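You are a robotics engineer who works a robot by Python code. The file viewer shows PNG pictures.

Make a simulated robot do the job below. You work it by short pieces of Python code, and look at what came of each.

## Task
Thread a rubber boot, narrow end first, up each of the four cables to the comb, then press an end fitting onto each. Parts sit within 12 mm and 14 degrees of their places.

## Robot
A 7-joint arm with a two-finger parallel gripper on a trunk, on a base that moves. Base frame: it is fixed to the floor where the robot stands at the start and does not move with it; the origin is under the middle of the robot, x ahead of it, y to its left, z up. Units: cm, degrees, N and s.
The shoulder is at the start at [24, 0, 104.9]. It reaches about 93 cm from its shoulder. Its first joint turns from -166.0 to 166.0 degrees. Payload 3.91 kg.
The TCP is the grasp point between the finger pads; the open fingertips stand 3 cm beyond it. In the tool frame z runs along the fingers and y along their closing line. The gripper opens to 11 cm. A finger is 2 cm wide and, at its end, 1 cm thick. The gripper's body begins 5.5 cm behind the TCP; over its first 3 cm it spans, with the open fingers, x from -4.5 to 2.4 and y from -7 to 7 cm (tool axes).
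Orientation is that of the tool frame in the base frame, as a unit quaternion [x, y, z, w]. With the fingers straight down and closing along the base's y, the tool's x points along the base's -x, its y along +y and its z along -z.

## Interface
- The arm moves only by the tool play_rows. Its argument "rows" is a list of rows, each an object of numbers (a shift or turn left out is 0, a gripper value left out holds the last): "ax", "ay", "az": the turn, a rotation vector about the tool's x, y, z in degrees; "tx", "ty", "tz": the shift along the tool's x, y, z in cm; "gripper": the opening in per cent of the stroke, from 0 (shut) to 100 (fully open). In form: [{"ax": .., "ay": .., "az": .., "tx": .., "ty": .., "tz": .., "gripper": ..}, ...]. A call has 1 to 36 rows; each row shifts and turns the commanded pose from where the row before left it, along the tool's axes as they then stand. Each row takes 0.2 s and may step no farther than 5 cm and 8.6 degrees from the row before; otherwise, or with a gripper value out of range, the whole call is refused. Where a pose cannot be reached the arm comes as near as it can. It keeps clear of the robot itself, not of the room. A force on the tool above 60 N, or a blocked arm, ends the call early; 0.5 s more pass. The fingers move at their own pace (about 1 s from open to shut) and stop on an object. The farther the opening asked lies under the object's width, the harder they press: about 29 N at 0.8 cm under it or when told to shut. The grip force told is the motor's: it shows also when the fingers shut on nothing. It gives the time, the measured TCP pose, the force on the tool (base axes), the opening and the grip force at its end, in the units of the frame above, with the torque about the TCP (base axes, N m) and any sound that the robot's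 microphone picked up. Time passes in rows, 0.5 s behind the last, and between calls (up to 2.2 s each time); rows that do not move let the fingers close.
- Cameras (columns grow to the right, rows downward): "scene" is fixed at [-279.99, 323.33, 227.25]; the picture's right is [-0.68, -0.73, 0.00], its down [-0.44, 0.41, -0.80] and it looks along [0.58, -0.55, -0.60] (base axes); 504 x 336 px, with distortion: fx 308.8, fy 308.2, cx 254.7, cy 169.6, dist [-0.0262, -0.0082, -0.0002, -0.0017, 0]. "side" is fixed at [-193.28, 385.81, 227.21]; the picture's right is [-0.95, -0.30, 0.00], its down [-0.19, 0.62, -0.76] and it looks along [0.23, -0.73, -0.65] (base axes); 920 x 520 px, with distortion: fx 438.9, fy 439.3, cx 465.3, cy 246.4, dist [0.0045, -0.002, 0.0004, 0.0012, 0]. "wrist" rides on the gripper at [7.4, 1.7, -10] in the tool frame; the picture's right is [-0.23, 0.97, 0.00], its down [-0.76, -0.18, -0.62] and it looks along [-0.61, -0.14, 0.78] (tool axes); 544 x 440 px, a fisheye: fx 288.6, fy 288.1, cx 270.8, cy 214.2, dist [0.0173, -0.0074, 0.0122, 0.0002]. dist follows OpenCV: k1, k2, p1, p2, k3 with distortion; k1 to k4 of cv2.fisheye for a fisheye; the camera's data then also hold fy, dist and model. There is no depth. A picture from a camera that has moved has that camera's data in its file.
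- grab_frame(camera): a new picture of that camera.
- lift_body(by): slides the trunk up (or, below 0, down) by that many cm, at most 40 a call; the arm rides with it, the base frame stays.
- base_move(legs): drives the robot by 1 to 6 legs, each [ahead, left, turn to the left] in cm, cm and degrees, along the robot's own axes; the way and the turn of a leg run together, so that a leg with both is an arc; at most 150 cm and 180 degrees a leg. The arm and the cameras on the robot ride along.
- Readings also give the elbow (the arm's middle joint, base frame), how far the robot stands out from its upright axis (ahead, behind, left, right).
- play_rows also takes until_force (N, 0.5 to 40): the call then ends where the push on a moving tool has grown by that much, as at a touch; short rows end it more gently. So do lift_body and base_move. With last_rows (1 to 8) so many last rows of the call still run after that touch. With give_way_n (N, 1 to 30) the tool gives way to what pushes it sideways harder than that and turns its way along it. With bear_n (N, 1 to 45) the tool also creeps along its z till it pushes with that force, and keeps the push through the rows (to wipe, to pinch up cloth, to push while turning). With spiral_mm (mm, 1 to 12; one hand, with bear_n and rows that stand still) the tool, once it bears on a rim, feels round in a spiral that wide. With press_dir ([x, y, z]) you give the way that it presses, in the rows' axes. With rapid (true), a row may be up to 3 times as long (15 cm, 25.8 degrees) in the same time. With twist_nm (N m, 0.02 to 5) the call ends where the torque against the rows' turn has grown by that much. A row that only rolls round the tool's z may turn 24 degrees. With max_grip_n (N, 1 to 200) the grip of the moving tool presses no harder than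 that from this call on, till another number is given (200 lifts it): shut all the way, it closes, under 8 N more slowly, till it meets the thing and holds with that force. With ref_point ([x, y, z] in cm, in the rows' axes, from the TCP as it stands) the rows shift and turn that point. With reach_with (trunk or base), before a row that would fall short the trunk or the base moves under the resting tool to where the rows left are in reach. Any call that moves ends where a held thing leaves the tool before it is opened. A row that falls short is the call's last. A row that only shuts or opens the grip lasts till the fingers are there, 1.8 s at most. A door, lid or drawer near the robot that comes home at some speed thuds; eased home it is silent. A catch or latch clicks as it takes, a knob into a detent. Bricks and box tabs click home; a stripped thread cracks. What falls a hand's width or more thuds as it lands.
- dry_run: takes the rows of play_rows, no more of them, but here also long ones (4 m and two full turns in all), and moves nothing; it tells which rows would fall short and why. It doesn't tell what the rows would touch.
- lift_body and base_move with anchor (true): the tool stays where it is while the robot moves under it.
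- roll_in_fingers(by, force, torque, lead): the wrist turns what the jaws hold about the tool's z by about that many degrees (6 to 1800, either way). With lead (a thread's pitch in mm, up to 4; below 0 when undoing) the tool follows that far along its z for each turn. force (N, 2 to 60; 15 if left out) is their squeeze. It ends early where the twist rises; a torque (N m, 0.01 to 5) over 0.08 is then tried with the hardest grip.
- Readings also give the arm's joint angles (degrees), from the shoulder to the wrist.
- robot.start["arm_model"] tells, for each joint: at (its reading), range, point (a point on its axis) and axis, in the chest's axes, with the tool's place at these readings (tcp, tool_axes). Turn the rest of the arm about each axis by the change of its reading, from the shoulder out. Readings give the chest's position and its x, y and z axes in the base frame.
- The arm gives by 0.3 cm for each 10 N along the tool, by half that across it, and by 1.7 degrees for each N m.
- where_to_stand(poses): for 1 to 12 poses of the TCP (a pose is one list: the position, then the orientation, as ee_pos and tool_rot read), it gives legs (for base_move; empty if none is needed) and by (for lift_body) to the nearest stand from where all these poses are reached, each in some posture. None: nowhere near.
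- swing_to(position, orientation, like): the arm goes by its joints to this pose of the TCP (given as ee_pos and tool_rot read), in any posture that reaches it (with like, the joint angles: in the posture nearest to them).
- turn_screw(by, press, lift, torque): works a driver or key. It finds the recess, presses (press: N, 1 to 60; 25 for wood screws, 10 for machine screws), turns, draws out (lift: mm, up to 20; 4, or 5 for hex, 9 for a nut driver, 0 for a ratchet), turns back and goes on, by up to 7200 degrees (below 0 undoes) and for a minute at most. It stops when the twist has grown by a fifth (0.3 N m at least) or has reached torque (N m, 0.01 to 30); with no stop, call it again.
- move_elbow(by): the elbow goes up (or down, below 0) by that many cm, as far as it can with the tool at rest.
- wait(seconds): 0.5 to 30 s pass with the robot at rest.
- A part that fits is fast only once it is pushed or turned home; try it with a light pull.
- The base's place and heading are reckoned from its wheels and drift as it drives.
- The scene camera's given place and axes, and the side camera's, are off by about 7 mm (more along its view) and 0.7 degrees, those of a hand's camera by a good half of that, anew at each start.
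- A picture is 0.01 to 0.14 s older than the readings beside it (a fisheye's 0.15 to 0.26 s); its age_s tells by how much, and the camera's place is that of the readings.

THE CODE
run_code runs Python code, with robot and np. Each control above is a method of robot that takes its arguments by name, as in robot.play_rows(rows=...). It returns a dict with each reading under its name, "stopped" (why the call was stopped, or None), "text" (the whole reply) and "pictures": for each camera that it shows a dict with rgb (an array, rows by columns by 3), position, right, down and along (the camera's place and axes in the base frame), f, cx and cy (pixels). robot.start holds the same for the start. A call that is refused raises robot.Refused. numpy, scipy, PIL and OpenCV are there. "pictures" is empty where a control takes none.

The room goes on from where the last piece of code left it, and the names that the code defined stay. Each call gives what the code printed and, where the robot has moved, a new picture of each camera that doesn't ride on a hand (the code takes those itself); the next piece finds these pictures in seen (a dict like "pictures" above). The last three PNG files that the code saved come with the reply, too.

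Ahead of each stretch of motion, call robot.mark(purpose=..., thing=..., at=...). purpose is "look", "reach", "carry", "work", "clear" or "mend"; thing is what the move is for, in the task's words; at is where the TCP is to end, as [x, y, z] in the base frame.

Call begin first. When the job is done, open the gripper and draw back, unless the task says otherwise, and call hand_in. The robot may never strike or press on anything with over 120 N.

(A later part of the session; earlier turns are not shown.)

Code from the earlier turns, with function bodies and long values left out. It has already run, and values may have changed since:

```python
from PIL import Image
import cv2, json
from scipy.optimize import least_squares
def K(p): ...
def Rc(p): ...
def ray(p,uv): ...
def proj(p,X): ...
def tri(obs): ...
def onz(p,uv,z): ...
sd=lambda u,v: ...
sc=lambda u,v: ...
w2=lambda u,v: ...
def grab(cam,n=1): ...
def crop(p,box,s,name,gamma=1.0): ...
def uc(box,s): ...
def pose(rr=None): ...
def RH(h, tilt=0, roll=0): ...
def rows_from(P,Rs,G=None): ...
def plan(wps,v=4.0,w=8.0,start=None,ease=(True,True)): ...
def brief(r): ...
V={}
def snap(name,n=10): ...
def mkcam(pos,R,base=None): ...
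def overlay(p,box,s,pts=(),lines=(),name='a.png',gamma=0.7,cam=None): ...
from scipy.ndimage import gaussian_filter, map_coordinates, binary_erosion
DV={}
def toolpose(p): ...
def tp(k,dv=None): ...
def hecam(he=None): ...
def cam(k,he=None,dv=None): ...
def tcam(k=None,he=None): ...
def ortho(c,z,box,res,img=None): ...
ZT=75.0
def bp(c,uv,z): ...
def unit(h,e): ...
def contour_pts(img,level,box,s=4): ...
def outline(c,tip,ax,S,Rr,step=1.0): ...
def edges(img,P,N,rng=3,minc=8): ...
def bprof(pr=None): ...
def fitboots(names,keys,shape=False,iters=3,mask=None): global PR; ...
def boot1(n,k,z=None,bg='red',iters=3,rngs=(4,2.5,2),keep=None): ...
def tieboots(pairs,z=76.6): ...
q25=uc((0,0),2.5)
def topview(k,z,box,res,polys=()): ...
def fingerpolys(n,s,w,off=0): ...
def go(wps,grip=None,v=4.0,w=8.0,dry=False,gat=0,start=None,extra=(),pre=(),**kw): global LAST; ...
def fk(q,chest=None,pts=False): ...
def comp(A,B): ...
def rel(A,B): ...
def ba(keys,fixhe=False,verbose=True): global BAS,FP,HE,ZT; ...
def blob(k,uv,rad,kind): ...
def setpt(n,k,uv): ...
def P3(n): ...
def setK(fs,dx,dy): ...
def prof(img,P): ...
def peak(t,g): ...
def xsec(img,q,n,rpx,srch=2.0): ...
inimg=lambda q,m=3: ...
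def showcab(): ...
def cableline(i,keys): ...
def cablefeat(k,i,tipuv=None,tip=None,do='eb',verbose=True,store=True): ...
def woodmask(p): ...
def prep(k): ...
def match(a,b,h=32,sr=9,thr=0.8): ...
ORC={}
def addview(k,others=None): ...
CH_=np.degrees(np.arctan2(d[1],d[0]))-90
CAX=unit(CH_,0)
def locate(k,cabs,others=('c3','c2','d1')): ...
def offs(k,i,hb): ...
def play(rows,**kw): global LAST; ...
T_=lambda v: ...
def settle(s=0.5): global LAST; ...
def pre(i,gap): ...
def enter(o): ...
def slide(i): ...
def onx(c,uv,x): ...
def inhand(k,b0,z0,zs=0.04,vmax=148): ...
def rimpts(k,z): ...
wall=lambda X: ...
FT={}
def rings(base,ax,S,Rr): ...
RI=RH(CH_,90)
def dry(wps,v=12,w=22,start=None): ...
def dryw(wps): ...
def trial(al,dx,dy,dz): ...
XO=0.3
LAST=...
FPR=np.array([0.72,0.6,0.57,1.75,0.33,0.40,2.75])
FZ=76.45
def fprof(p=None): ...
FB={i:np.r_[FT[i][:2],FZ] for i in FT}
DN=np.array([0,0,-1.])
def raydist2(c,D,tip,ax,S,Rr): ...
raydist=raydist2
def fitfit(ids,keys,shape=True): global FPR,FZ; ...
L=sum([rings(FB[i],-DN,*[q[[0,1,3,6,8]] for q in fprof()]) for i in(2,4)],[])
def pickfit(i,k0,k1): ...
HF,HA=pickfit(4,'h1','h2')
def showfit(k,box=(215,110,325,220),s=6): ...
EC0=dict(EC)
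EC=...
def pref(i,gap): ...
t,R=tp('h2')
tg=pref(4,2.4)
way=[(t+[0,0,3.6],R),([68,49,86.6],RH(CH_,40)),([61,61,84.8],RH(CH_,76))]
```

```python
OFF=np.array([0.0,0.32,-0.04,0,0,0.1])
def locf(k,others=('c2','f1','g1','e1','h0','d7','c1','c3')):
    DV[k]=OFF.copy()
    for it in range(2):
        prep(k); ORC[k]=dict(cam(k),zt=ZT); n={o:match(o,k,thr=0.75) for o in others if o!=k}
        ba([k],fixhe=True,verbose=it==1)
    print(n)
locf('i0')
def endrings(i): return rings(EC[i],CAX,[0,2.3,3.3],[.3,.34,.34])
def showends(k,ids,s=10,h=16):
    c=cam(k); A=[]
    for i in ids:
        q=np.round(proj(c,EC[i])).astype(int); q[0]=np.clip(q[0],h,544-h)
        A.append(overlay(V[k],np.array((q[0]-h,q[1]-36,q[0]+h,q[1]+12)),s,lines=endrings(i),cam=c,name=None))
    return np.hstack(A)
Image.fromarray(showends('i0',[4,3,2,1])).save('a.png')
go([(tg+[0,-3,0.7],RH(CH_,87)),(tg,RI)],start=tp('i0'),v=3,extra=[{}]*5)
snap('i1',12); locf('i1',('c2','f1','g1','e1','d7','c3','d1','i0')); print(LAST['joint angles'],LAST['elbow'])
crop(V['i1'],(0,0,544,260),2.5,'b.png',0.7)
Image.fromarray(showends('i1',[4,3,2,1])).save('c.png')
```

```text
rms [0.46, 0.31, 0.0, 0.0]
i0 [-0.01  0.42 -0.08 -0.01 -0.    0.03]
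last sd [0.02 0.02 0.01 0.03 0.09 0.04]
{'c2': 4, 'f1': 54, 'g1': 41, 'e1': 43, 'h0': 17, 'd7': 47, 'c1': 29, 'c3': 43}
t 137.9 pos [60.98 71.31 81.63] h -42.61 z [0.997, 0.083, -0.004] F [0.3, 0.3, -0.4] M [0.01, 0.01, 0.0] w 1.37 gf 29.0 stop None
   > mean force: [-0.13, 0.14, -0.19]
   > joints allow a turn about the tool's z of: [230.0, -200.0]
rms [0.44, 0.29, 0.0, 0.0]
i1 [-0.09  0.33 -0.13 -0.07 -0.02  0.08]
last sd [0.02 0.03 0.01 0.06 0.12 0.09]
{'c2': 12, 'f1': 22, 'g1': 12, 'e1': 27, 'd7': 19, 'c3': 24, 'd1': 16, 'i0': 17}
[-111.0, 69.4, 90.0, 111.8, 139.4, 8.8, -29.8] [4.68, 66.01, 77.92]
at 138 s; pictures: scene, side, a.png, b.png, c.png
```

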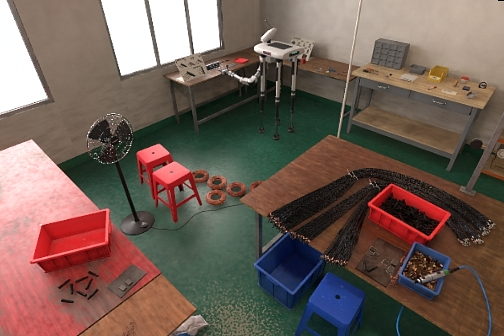

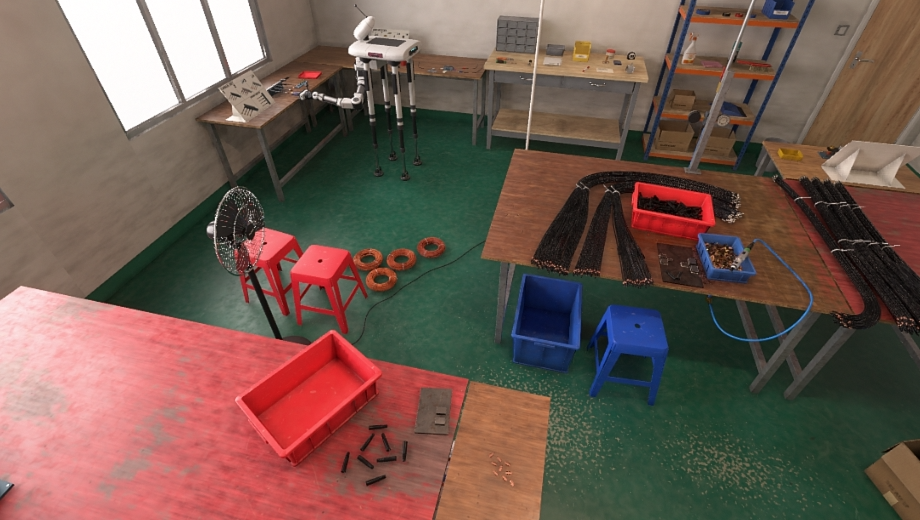

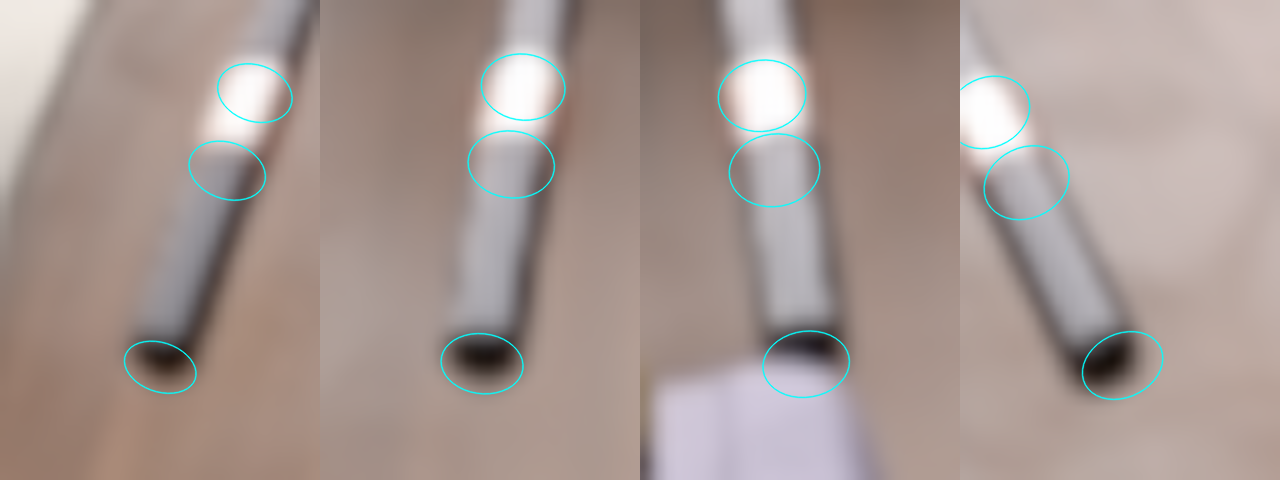

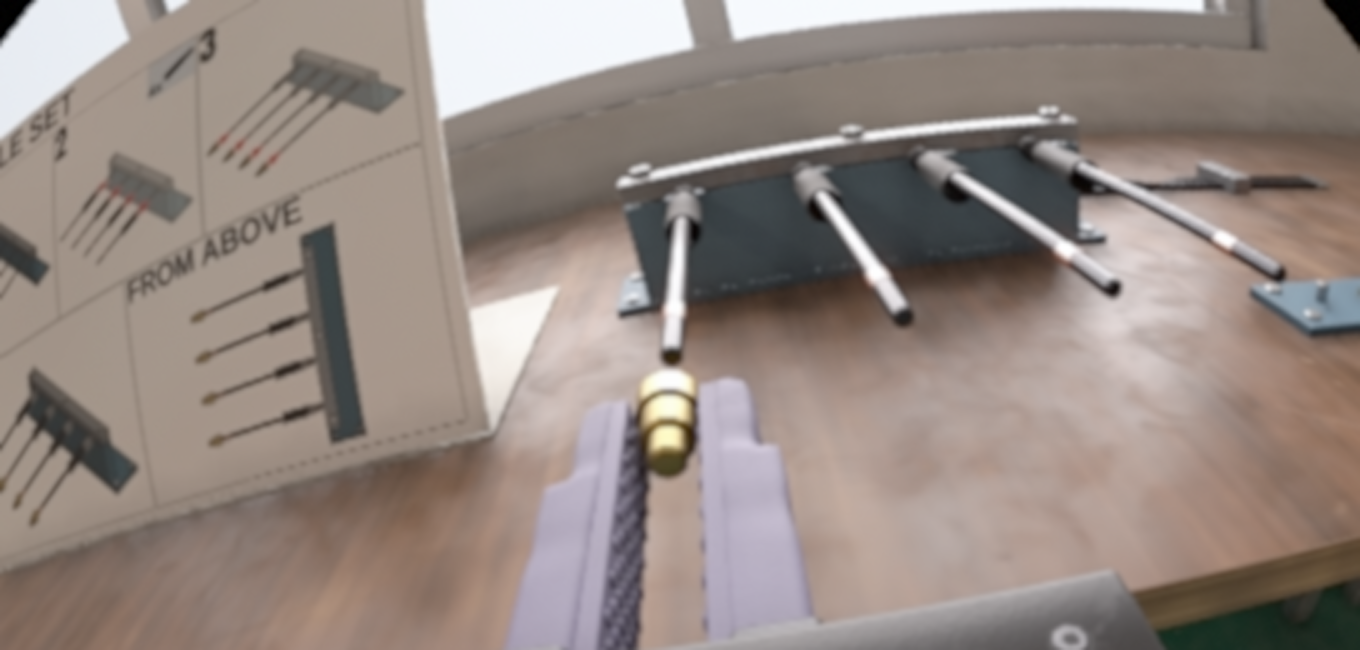

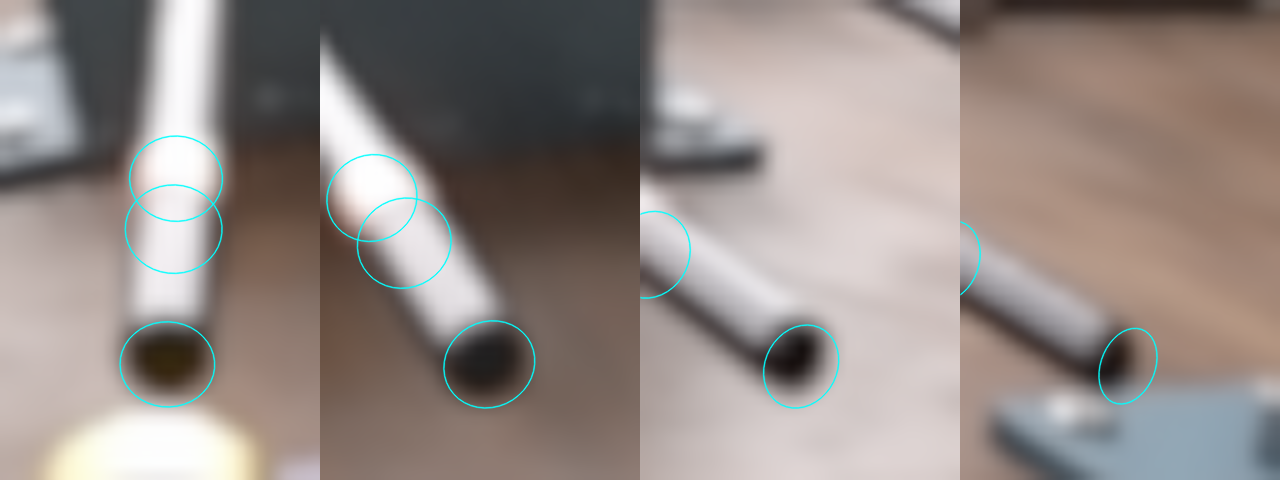

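```python
def darkface(k,i):
    c=cam(k); q=proj(c,EC[i]); rp=0.3*288/np.linalg.norm(EC[i]-c['position']); f=V[k]['rgb'].mean(2)
    g=np.arange(-rp-1,rp+1,.2); U,W_=np.meshgrid(g,g); m=np.hypot(U,W_)<rp+.5
    for _ in range(4):
        v=map_coordinates(f,[W_+q[1],U+q[0]],order=3); lo=v[m].min(); w=np.clip(lo+35-v,0,20)*m
        q=q+[(w*U).sum()/w.sum(),(w*W_).sum()/w.sum()]
    return q
def offf(k,i,face=True):
    t,R=tp(k); e=R.inv().apply(EC[i]-t)
    if face: print('face',onz(tcam(),darkface(k,i),e[2]+0.05)-HF)
    print('tip rel. mouth',e-HF,'axis',np.round(R.inv().apply(CAX),3).tolist()); return e-HF
def cmpfit(a,b):
    for k in (a,b):
        im=V[k]['rgb'].astype(float); y=(im[...,0]+im[...,1])/2-im[...,2]; y=y/(im.mean(2)+20)
        out=[]
        for v0,v1 in((153,160),(166,172),(180,187)):
            pr=y[v0:v1,245:290].mean(0); w=np.clip(pr-0.2,0,0.15); out.append((w*np.arange(245,290)).sum()/w.sum())
        print(k,np.array(out))
cmpfit('h2','i1'); print(proj(tcam(),[HF-HA*s for s in(.2,1.2,2.6)]))
o=offf('i1',4)
Image.fromarray(np.hstack([showfit(k,box=(240,135,295,200),s=10) for k in('h2','i1')])).save('a.png')
```

```text
h2 [266.76 265.82 266.71]
i1 [266.95 265.89 266.35]
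[[267.08 161.76]
 [266.77 170.69]
 [266.29 185.  ]]
face [0.04 0.05 2.35]
tip rel. mouth [0.02 0.03 2.3 ] axis [0.003, 0.005, 1.0]
at 138 s; pictures: a.png
```

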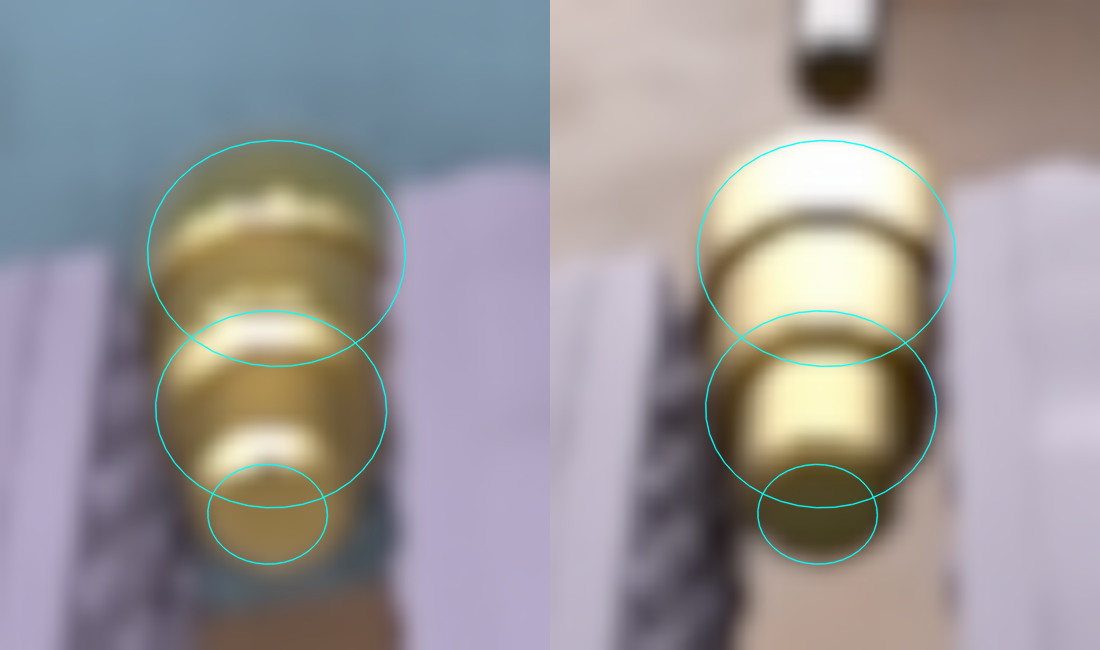

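```python
robot.mark(purpose='work',thing='end fitting onto the cable',at=pref(4,-1.5).tolist())
play([T_([.02,.03,.4]),T_([.01,.02,.7]),T_([0,0,.5]),T_([0,0,.3])]+[{}]*4)
snap('i2',10); locf('i2',('c2','f1','e1','d7','c3','d1','i0','i1')); o=offf('i2',4,False)
if np.hypot(o[0],o[1])<0.14:
    play([T_([o[0],o[1],.1]),T_([0,0,.15]),T_([0,0,.2])]+[T_([0,0,.2])]*9,until_force=4)
snap('i3',10); locf('i3',('c2','f1','e1','d7','c3','i2','i1')); o=offf('i3',4,False)
Image.fromarray(np.hstack([showfit(k,box=(215,60,325,210),s=5) for k in('i2','i3')])).save('a.png')
```

```text
t 139.6 pos [62.85 71.31 81.53] h -69.17 z [0.997, 0.083, -0.001] F [0.1, 0.1, 0.7] M [0.02, 0.0, 0.02] w 1.37 gf 28.9 stop None
   > mean force: [0.14, -0.1, -0.45]
   > joints allow a turn about the tool's z of: [230.0, -200.0]
rms [0.49, 0.29, 0.0, 0.0]
i2 [-0.11  0.43  0.   -0.07 -0.02  0.14]
last sd [0.02 0.02 0.01 0.05 0.09 0.07]
{'c2': 11, 'f1': 16, 'e1': 25, 'd7': 20, 'c3': 22, 'd1': 16, 'i0': 15, 'i1': 68}
tip rel. mouth [-0.   -0.    0.41] axis [0.002, 0.006, 1.0]
t 142.6 pos [64.84 71.37 81.68] h -42.69 z [0.997, 0.081, -0.004] F [0.3, -0.2, -0.6] M [0.01, -0.05, -0.07] w 1.37 gf 28.9 stop stopped in row 12: the force on the tool changed by as much as was asked; the commanded pose now lies on the row's line, as far along as the tool got
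   > joints allow a turn about the tool's z of: [230.0, -200.0]
   > heard: snap
   > stopped in row 12: the force on the tool changed by as much as was asked; the commanded pose now lies on the row's line, as far along as the tool got
rms [0.55, 0.28, 0.0, 0.0]
i3 [-0.15  0.45 -0.08 -0.08 -0.07  0.15]
last sd [0.02 0.02 0.01 0.06 0.09 0.09]
{'c2': 9, 'f1': 13, 'e1': 17, 'd7': 17, 'c3': 17, 'i2': 60, 'i1': 44}
tip rel. mouth [ 0.02 -0.1  -1.53] axis [0.002, 0.003, 1.0]
at 143 s; pictures: scene, side, a.png
```

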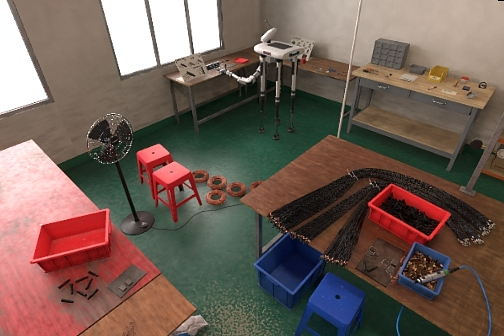

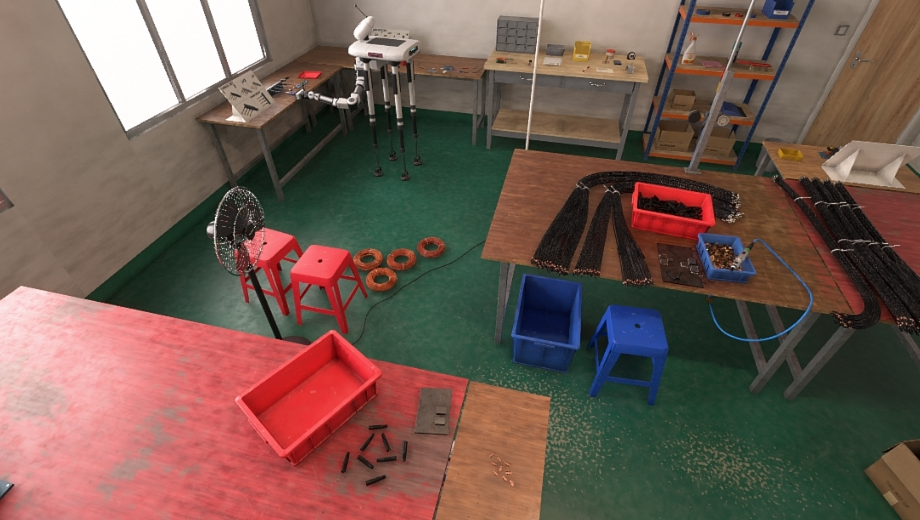

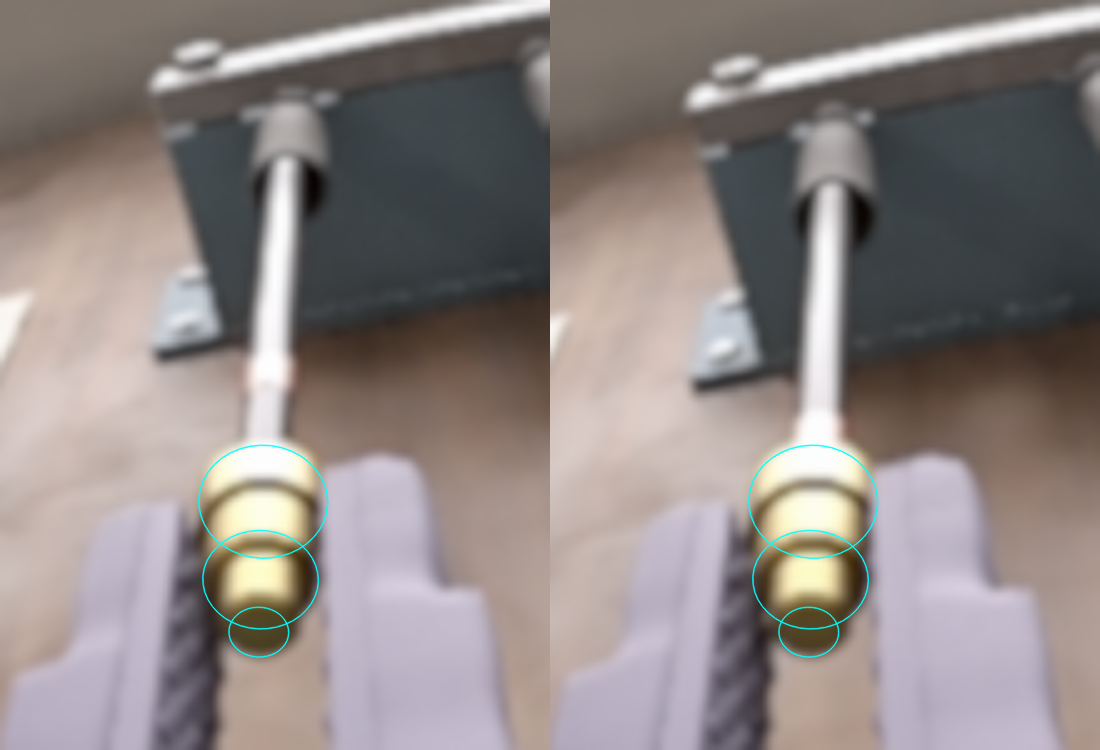

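```python
play([T_([0,0,-.04])]*10,until_force=3)
```

```text
t 143.8 pos [64.84 71.37 81.64] h -69.34 z [0.997, 0.078, -0.001] F [0.4, 0.0, -0.7] M [0.01, 0.0, -0.05] w 1.37 gf 28.9 stop stopped in row 4: the force on the tool changed by as much as was asked; the commanded pose now lies on the row's line, as far along as the tool got
   > joints allow a turn about the tool's z of: [230.0, -200.0]
   > stopped in row 4: the force on the tool changed by as much as was asked; the commanded pose now lies on the row's line, as far along as the tool got
at 144 s; pictures: scene, side
```

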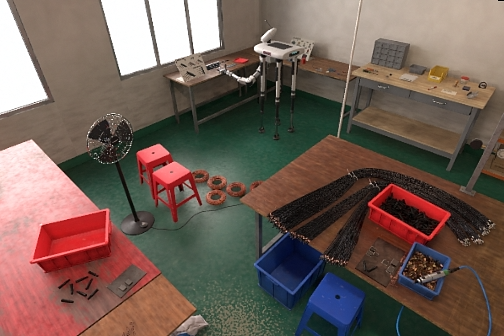

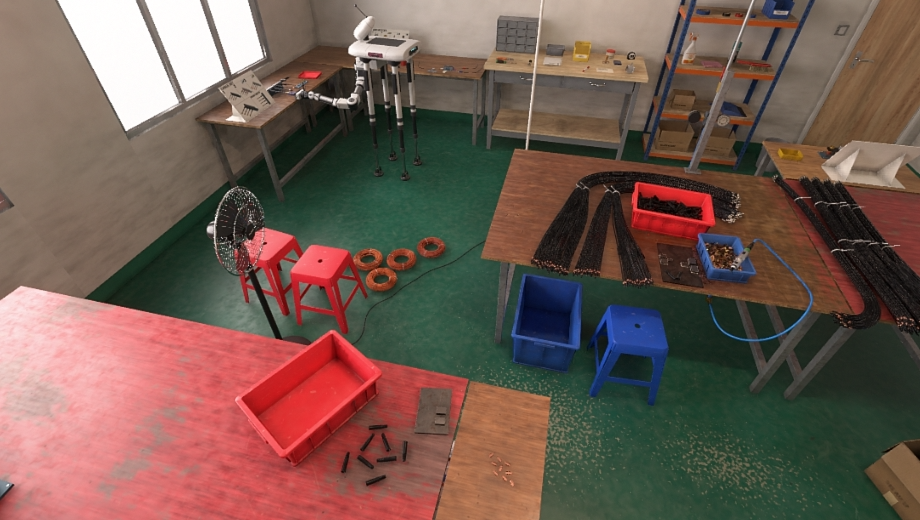

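```python
def wpose():
    t,R=pose(); return t+np.array([-0.08,0.38,-0.05]),R
def nextfit(i,k):
    t,R=wpose()
    robot.mark(purpose='clear',thing='end fitting',at=(t-CAX*2+[0,0,2.3]).tolist())
    play([{'gripper':22},{'gripper':22}]); snap(k+'r',8)
    g=np.r_[FB[i][:2],83.1]-CAX*XO
    robot.mark(purpose='reach',thing='end fitting',at=[g[0],g[1],80.3])
    t,R=wpose(); ym=max(t[1]-12,48.0)
    way=[(t-CAX*2+[0,0,2.3],RH(CH_,86)),([64.5,ym,86.5],RH(CH_,60)),([74,g[1]+3,85.5],RH(CH_,18)),(g,RH(CH_))]
    go(way,start=(t,R),v=3.5,extra=[{}]*4)
    snap(k,10); DV[k]=OFF.copy(); addview(k,['h0','h1','c1','g4']); ba([k],fixhe=True); print(tp(k)[0],g)
nextfit(3,'h3')
Image.fromarray(np.vstack([crop(V[k],(0,30,544,240),2.2,None,0.7) for k in('h3r','h3')])).save('a.png')
```

```text
t 144.8 pos [64.75 71.63 81.62] h -177.89 z [0.997, 0.074, 0.001] F [-1.0, 0.3, -0.3] M [0.01, 0.01, 0.0] w 2.37 gf 0.1 stop None
   > mean force: [0.17, -0.31, 0.19]
   > joints allow a turn about the tool's z of: [230.0, -200.0]
t 148.7 pos [78.32 38.93 83.23] h 4.59 z [0.0, -0.004, -1.0] F [-1.1, 0.1, 0.0] M [0.02, 0.02, 0.0] w 2.37 gf 0.1 stop None
   > mean force: [0.21, -0.09, 0.13]
   > joints allow a turn about the tool's z of: [200.0, -150.0]
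h3 {'h0': 127, 'h1': 127, 'c1': 37, 'g4': 47}
rms [0.41, 0.23, 0.0, 0.0]
h3 [ 0.05  0.28 -0.1   0.04  0.11  0.12]
last sd [0.01 0.01 0.   0.02 0.04 0.02]
[78.29 39.26 83.14] [78.09 39.44 83.1 ]
at 149 s; pictures: scene, side, a.png
```

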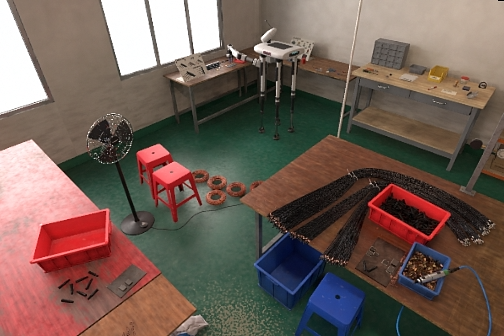

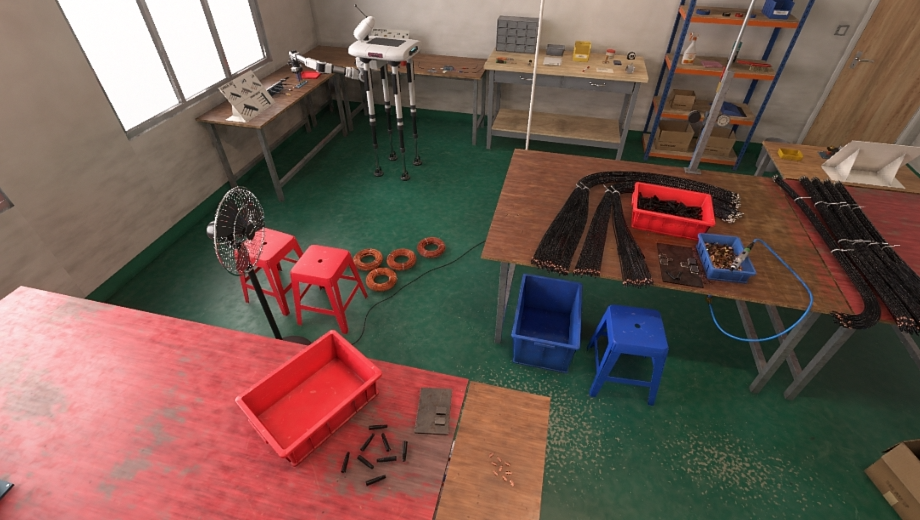

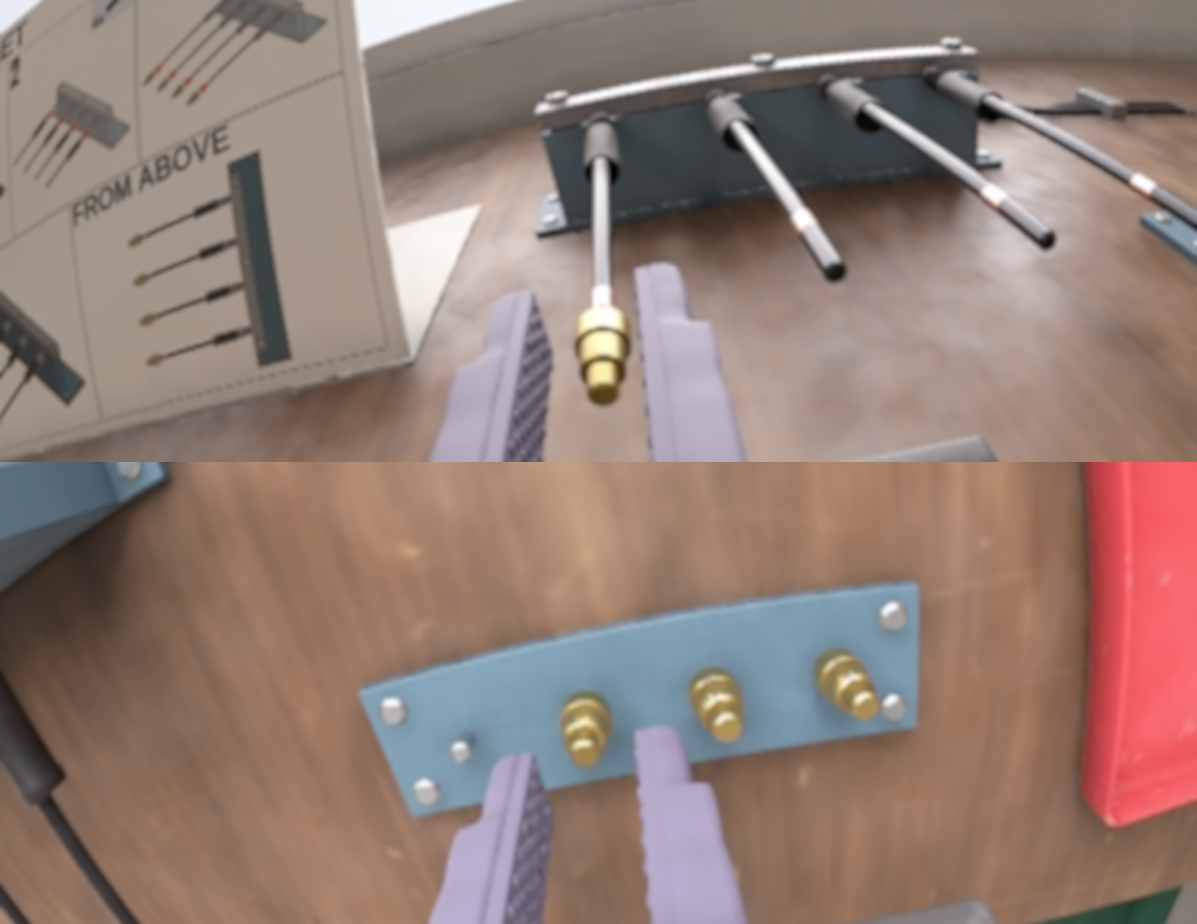

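```python
HF,HA=pickfit(3,'h3','h4')
Image.fromarray(np.hstack([showfit('h4o',s=4),showfit('h4',s=4)])).save('a.png')
def carryway(i,k):
    t,R=tp(k); tg=pref(i,2.3)
    if i>=2: way=[(t+[0,0,3.6],R),([68,47,86.2],RH(CH_,42)),(tg+[0.2,-4,1.2],RH(CH_,84)),(tg,RI)]
    else: way=[(t+[0,0,3.6],R),([69,41,85.5],RH(CH_,42)),(tg+[0.5,-3,1.0],RH(CH_,84)),(tg,RI)]
    return way,tg
way,tg=carryway(3,'h4'); go(way+[(tg+CAX*4.2,RI)],start=tp('h4'),dry=True)
```

```text
t 150.5 pos [78.04 39.05 80.4 ] h 4.59 z [0.0, -0.004, -1.0] F [1.0, -1.1, -1.0] M [0.0, 0.0, -0.01] w 2.37 gf 0.1 stop None
   > joints allow a turn about the tool's z of: [200.0, -150.0]
t 151.6 pos [78.05 39.05 80.4 ] h 4.59 z [0.0, -0.004, -1.0] F [0.5, 0.1, 0.2] M [-0.03, -0.01, 0.01] w 1.41 gf 29.1 stop None
   > mean force: [0.2, -0.11, -0.24]
   > joints allow a turn about the tool's z of: [200.0, -150.0]
h4 {'h0': 116, 'h1': 116, 'c1': 77, 'g4': 47}
rms [0.44, 0.22, 0.0, 0.0]
h4 [ 0.08  0.36 -0.09  0.08  0.02  0.11]
last sd [0.01 0.   0.   0.02 0.03 0.02]
tcp [78.1  39.5  80.28] mouth in tool [0.28 0.04 3.73] [0.0, -0.003, 1.0]
16 every row is in reach
at 152 s; pictures: scene, side, a.png
```

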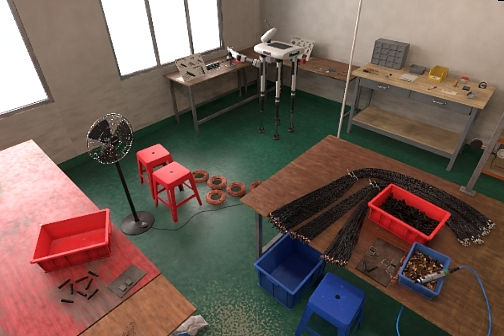

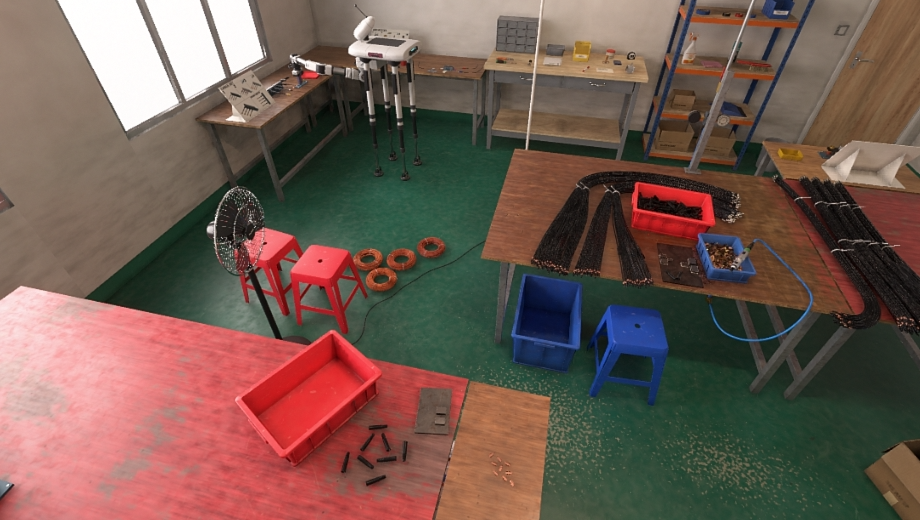

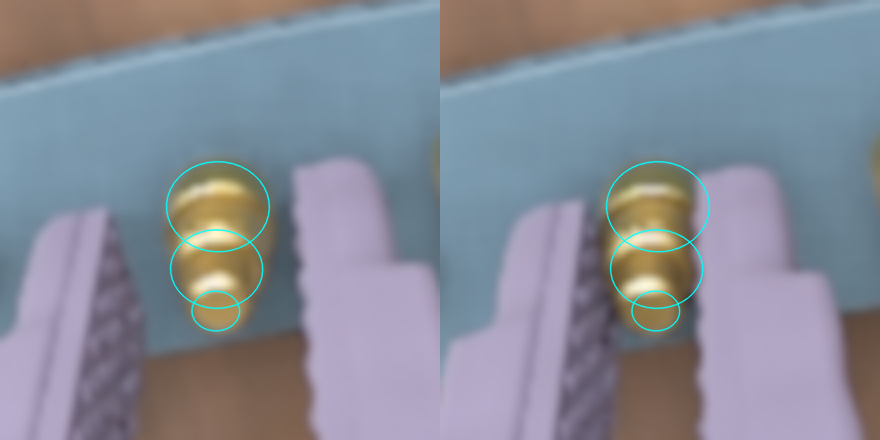

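```python
REFS=('c2','f1','g1','e1','d7','c3','i0','i1')
def carryfit(i,k0,k):
    global o
    HF[1]=-0.04; way,tg=carryway(i,k0)
    robot.mark(purpose='carry',thing='end fitting',at=tg.tolist())
    go(way,start=tp(k0),v=3.3,extra=[{}]*5)
    snap(k,12); locf(k,REFS); o=offf(k,i); cmpfit(k0,k)
    a=crop(V[k],(0,0,544,240),2,None,0.7); b=overlay(V[k],np.array((235,120,300,200)),6,lines=rings(HF,-HA,*[q[[0,3,8]] for q in fprof()]),cam=tcam(),name=None)
    Image.fromarray(np.hstack([a,b])).save('a.png')
carryfit(3,'h4','j1')
```

```text
t 155.7 pos [61.26 65.39 81.77] h -114.30 z [0.997, 0.079, 0.002] F [-0.2, 0.4, 0.6] M [-0.02, -0.01, 0.01] w 1.41 gf 28.5 stop None
   > mean force: [0.06, 0.04, 0.12]
   > joints allow a turn about the tool's z of: [220.0, -200.0]
rms [0.44, 0.29, 0.0, 0.0]
j1 [ 0.01  0.41 -0.06  0.02 -0.03  0.02]
last sd [0.02 0.02 0.01 0.03 0.09 0.06]
{'c2': 9, 'f1': 32, 'g1': 25, 'e1': 29, 'd7': 25, 'c3': 26, 'i0': 50, 'i1': 38}
face [-0.09  0.14  2.4 ]
tip rel. mouth [-0.09  0.13  2.35] axis [-0.004, -0.002, 1.0]
h4 [267.83 266.09 267.04]
j1 [261.93 266.42 266.75]
at 156 s; pictures: scene, side, a.png
```

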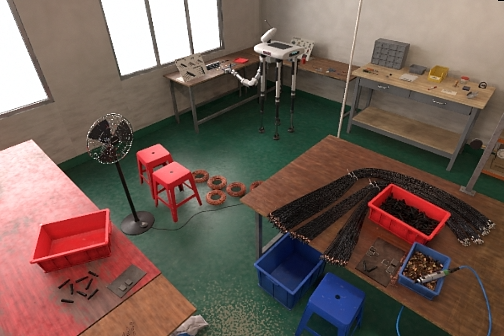

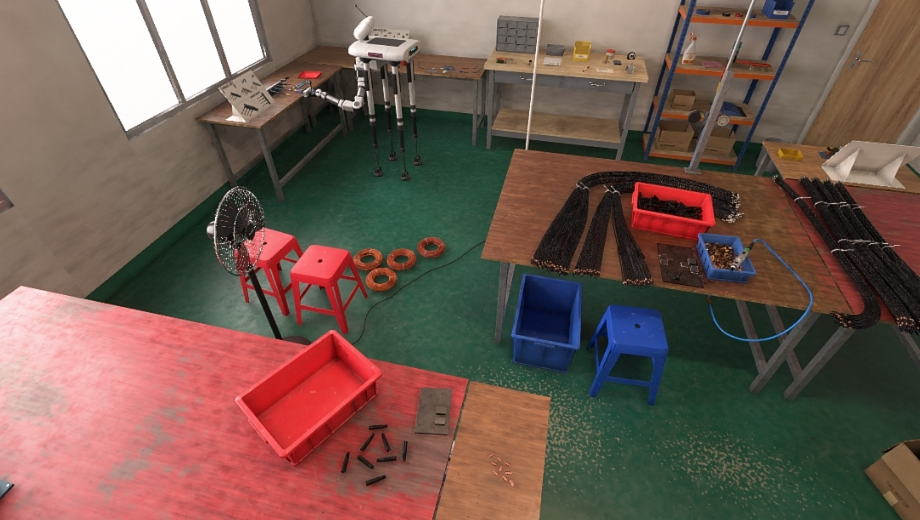

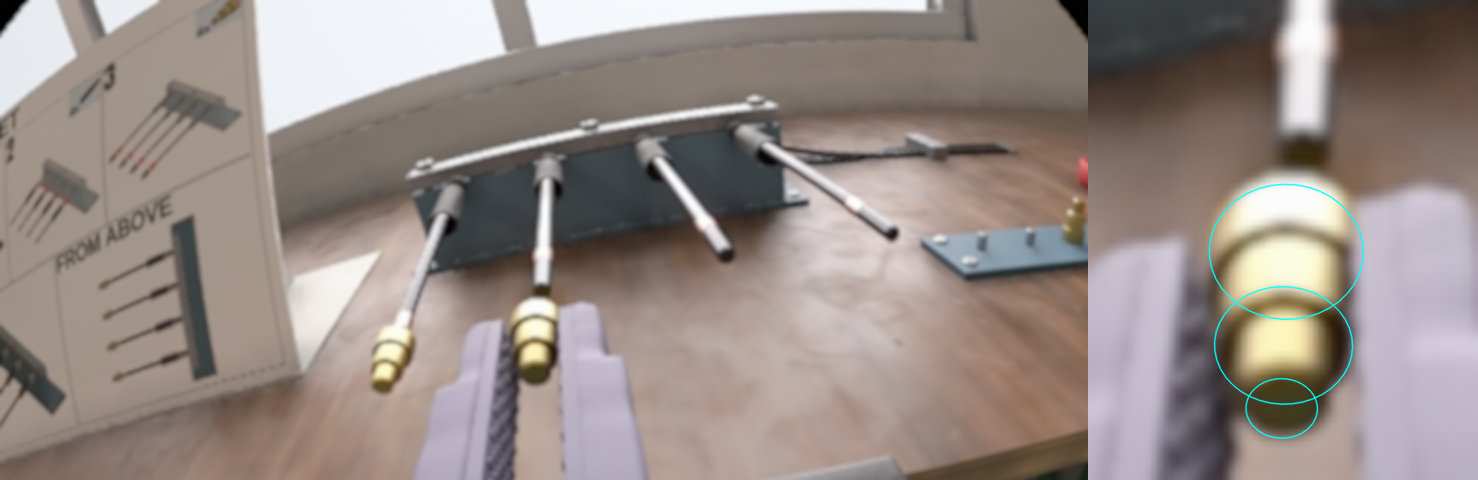

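```python
def pressfit(i,k0,o):
    robot.mark(purpose='work',thing='end fitting onto the cable',at=pref(i,-1.5).tolist())
    d=o[2]-0.42
    play([T_([o[0]*.5,o[1]*.5,d*.22]),T_([o[0]*.5,o[1]*.5,d*.36]),T_([0,0,d*.27]),T_([0,0,d*.15])]+[{}]*4)
    snap(k0+'b',10); locf(k0+'b',REFS+(k0,)); o=offf(k0+'b',i,False)
    if np.hypot(o[0],o[1])>0.15: print('not centred'); return
    rr=play([T_([o[0],o[1],.1]),T_([0,0,o[2]-.26])]+[T_([0,0,.2])]*8+[T_([0,0,.15])]*4,until_force=5)
    if 'snap' in rr['text']: play([T_([0,0,-.04])]*10,until_force=3)
    snap(k0+'c',10); locf(k0+'c',REFS+(k0,)); offf(k0+'c',i,False)
    crop(V[k0+'c'],(100,30,450,230),2.6,'a.png',0.7)
pressfit(3,'j1',o)
```

```text
t 157.4 pos [63.35 65.43 81.79] h -121.46 z [0.997, 0.078, 0.003] F [0.4, -0.4, 0.0] M [0.0, -0.03, 0.05] w 1.41 gf 28.7 stop None
   > mean force: [0.26, -0.08, -0.25]
   > joints allow a turn about the tool's z of: [220.0, -200.0]
rms [0.46, 0.26, 0.0, 0.0]
j1b [-0.11  0.37 -0.13 -0.01  0.01  0.07]
last sd [0.01 0.02 0.01 0.03 0.07 0.05]
{'c2': 10, 'f1': 27, 'g1': 22, 'e1': 27, 'd7': 26, 'c3': 22, 'i0': 40, 'i1': 35, 'j1': 66}
tip rel. mouth [-0.04  0.04  0.41] axis [-0.003, -0.001, 1.0]
t 160.6 pos [65.14 65.48 81.74] h -121.46 z [0.997, 0.078, 0.003] F [-2.2, 0.1, 0.2] M [-0.03, 0.01, 0.02] w 1.41 gf 29.0 stop stopped in row 14: the force on the tool changed by as much as was asked; the commanded pose now lies on the row's line, as far along as the tool got
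   > joints allow a turn about the tool's z of: [220.0, -200.0]
   > heard: snap
   > stopped in row 14: the force on the tool changed by as much as was asked; the commanded pose now lies on the row's line, as far along as the tool got
t 162.1 pos [65.11 65.51 81.61] h -114.46 z [0.997, 0.074, 0.002] F [0.3, -0.7, -0.3] M [0.02, -0.01, -0.05] w 1.41 gf 28.4 stop stopped in row 5: the force on the tool changed by as much as was asked; the commanded pose now lies on the row's line, as far along as the tool got
   > joints allow a turn about the tool's z of: [220.0, -200.0]
   > stopped in row 5: the force on the tool changed by as much as was asked; the commanded pose now lies on the row's line, as far along as the tool got
rms [0.4, 0.31, 0.0, 0.0]
j1c [-0.02  0.37 -0.02  0.01  0.    0.12]
last sd [0.01 0.02 0.01 0.04 0.08 0.05]
{'c2': 8, 'f1': 17, 'g1': 12, 'e1': 18, 'd7': 22, 'c3': 15, 'i0': 26, 'i1': 29, 'j1': 45}
tip rel. mouth [ 0.08 -0.04 -1.55] axis [-0.002, -0.002, 1.0]
at 162 s; pictures: scene, side, a.png
```

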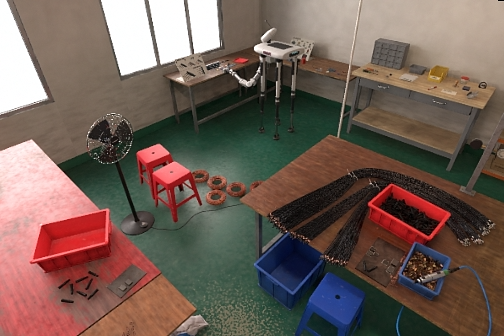

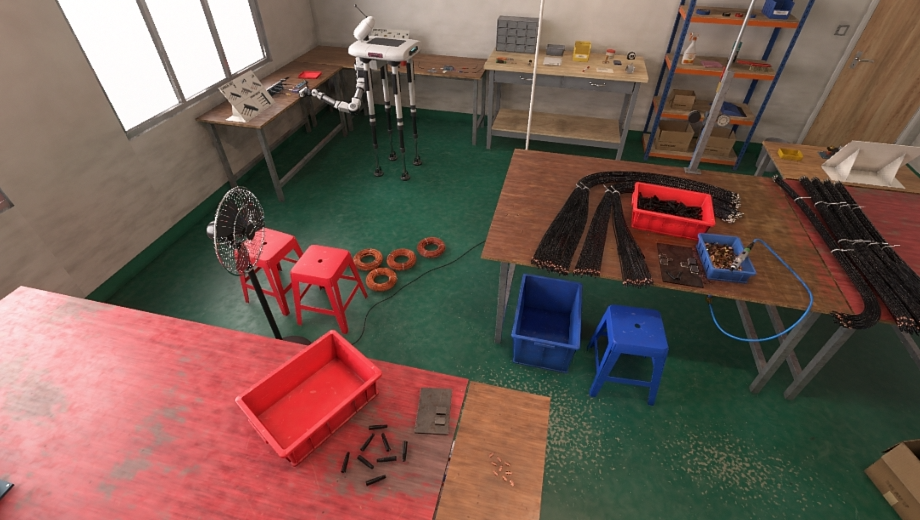

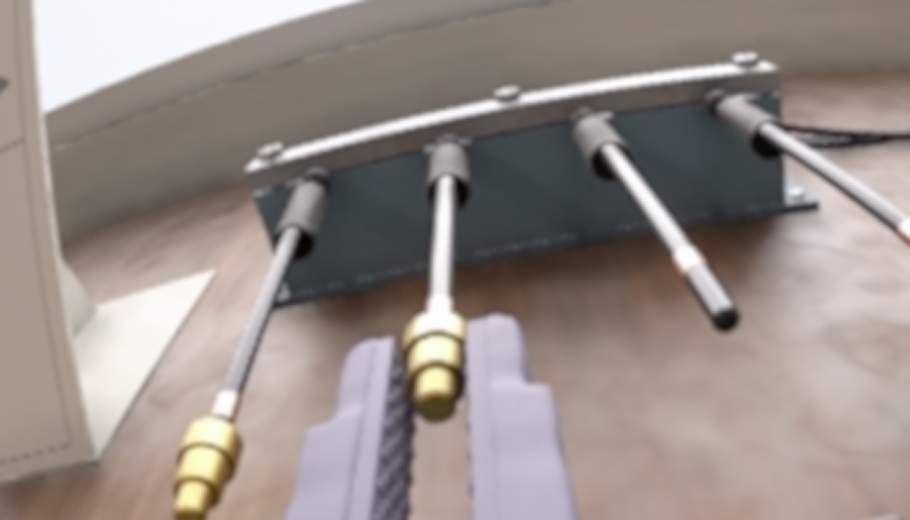

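```python
nextfit(2,'h5')
HF,HA=pickfit(2,'h5','h6')
Image.fromarray(np.hstack([crop(V['h5r'],(100,30,450,250),2,None,0.7),showfit('h6',s=4)])).save('a.png')
way,tg=carryway(2,'h6'); go(way+[(tg+CAX*4.2,RI)],start=tp('h6'),dry=True)
for i in(2,1):
    print(i,tri([(cam(k),darkface(k,i)) for k in (['i1','j1','j1b','i2'] if i==2 else ['i0','i1','j1','j1b'])]),EC[i],[onz(cam(k),darkface(k,i),81.93) for k in('j1','j1b')])
```

```text
t 163.1 pos [65.11 65.52 81.65] h -132.77 z [0.997, 0.078, 0.001] F [1.1, -0.5, -0.1] M [0.0, 0.01, 0.01] w 2.38 gf 0.1 stop None
   > mean force: [-0.06, 0.14, -0.08]
   > joints allow a turn about the tool's z of: [220.0, -200.0]
t 166.8 pos [78.47 35.22 83.21] h 4.13 z [-0.004, 0.002, -1.0] F [0.2, -0.3, -0.5] M [0.0, 0.01, 0.0] w 2.38 gf 0.1 stop None
   > mean force: [0.17, 0.14, 0.01]
   > joints allow a turn about the tool's z of: [200.0, -140.0]
h5 {'h0': 120, 'h1': 119, 'c1': 25, 'g4': 52}
rms [0.38, 0.24, 0.0, 0.0]
h5 [-0.01  0.22 -0.09  0.02  0.14  0.18]
last sd [0.01 0.01 0.01 0.02 0.04 0.02]
[78.43 35.5  83.08] [78.39 35.64 83.1 ]
t 168.5 pos [78.61 35.38 80.39] h 4.70 z [0.008, 0.002, -1.0] F [0.7, -0.1, -0.4] M [0.01, 0.03, -0.01] w 2.38 gf 0.0 stop None
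   > joints allow a turn about the tool's z of: [200.0, -140.0]
t 169.9 pos [78.61 35.39 80.39] h 4.70 z [0.008, 0.002, -1.0] F [0.2, 0.9, 0.3] M [-0.03, 0.0, -0.02] w 1.37 gf 28.9 stop None
   > mean force: [0.1, -0.16, -0.06]
   > joints allow a turn about the tool's z of: [200.0, -140.0]
h6 {'h0': 102, 'h1': 103, 'c1': 79, 'g4': 53}
rms [0.45, 0.25, 0.0, 0.0]
h6 [ 0.02  0.29 -0.18  0.04  0.05  0.08]
last sd [0.01 0.01 0.01 0.03 0.04 0.02]
tcp [78.48 35.69 80.26] mouth in tool [0.18 0.05 3.71] [-0.007, 0.002, 1.0]
16 every row is in reach
2 (array([67.95, 60.14, 81.9 ]), [array([0.1, 0.1]), array([-0.1,  0. ]), array([ 0.1, -0.1]), array([-0.1, -0. ])]) [67.75 60.16 81.92] [array([67.89, 60.15, 81.93]), array([67.88, 60.16, 81.93])]
1 (array([68.39, 54.11, 81.9 ]), [array([-0.2, -0.2]), array([0.1, 0.1]), array([0.1, 0.1]), array([-0.1, -0. ])]) [68.26 53.99 81.93] [array([68.34, 54.14, 81.93]), array([68.32, 54.14, 81.93])]
at 170 s; pictures: scene, side, a.png
```

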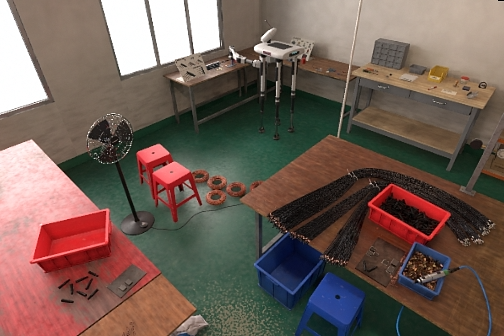

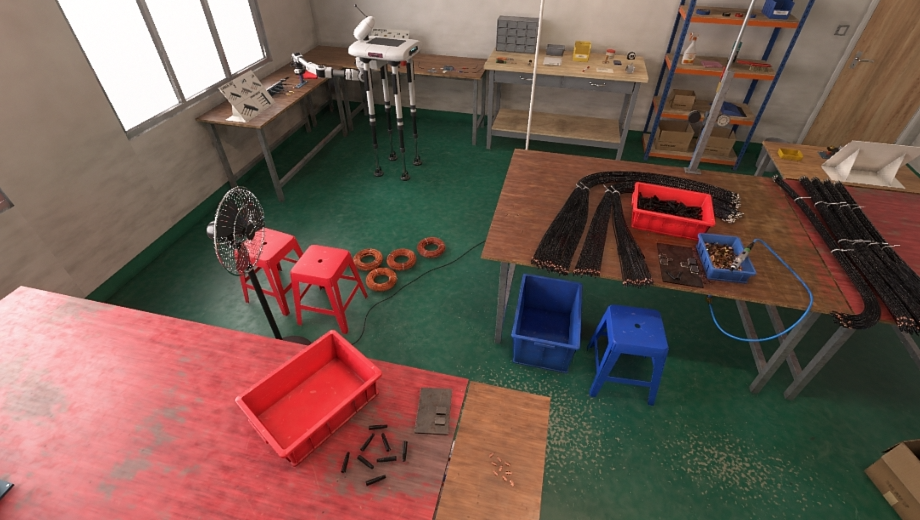

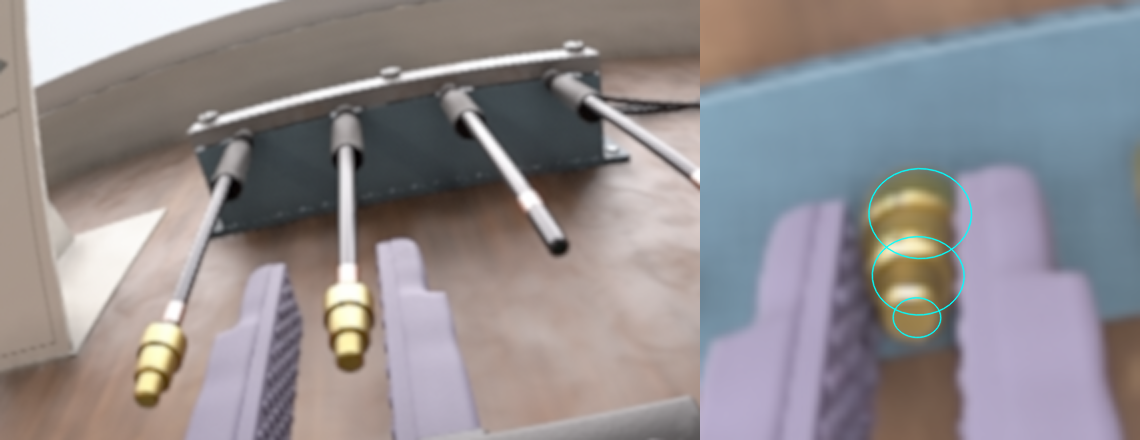

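```python
EC[2]=np.array([67.78,60.14,81.91]); EC[1]=np.array([68.25,54.10,81.91])
carryfit(2,'h6','k1')
HF1=np.array([0.39,-0.04,3.73])
def refineHF(k):
    f=lambda kk:cv2.resize(V[kk]['rgb'][135:210,245:290,1].astype(np.float32),None,fx=8,fy=8,interpolation=cv2.INTER_CUBIC)
    A,B=f('i1'),f(k); out=[]
    for v0,v1 in((152,172),(166,187)):
        T=A[(v0-135)*8:(v1-135)*8,(257-245)*8:(277-245)*8]; c=cv2.matchTemplate(B,T,cv2.TM_CCOEFF_NORMED)
        c[:max(0,(v0-135-5)*8)]=-1; c[(v0-135+8)*8:]=-1
        v,u=np.unravel_index(c.argmax(),c.shape); d=np.array([u/8-12,v/8-(v0-135)])
        s=0.8 if v0==152 else 2.1
        X=onz(tcam(),proj(tcam(),HF1-[0,0,s])+d,HF[2]-s); out.append(X); print(k,d,round(float(c.max()),3),X)
    return np.r_[out[0][:2]+(out[0][:2]-out[1][:2])*0.3,HF[2]]
refineHF('j1'); HF=refineHF('k1'); print(HF); o=offf('k1',2)
```

```text
t 174.0 pos [61.78 59.27 81.81] h 20.74 z [0.997, 0.081, -0.004] F [-0.6, -0.7, 0.1] M [-0.01, -0.01, 0.02] w 1.37 gf 29.3 stop None
   > mean force: [-0.01, -0.09, -0.06]
   > joints allow a turn about the tool's z of: [210.0, -190.0]
rms [0.43, 0.33, 0.0, 0.0]
k1 [-0.04  0.32 -0.1   0.1  -0.02  0.13]
last sd [0.02 0.02 0.01 0.03 0.08 0.06]
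{'c2': 0, 'f1': 30, 'g1': 27, 'e1': 21, 'd7': 22, 'c3': 20, 'i0': 75, 'i1': 10}
face [0.12 0.04 2.45]
tip rel. mouth [0.08 0.03 2.4 ] axis [0.003, 0.004, 1.0]
h6 [268.98 266.11 267.35]
k1 [261.31 265.77 267.03]
j1 [0.62 1.5 ] 0.987 [ 0.3  -0.03  2.91]
j1 [0.25 1.62] 0.996 [ 0.3  -0.05  1.61]
k1 [0.88 3.5 ] 0.973 [ 0.17 -0.04  2.91]
k1 [0.62 3.5 ] 0.993 [ 0.19 -0.05  1.61]
[ 0.17 -0.04  3.71]
face [0.13 0.04 2.45]
tip rel. mouth [0.09 0.03 2.4 ] axis [0.003, 0.004, 1.0]
at 174 s; pictures: scene, side, a.png
```

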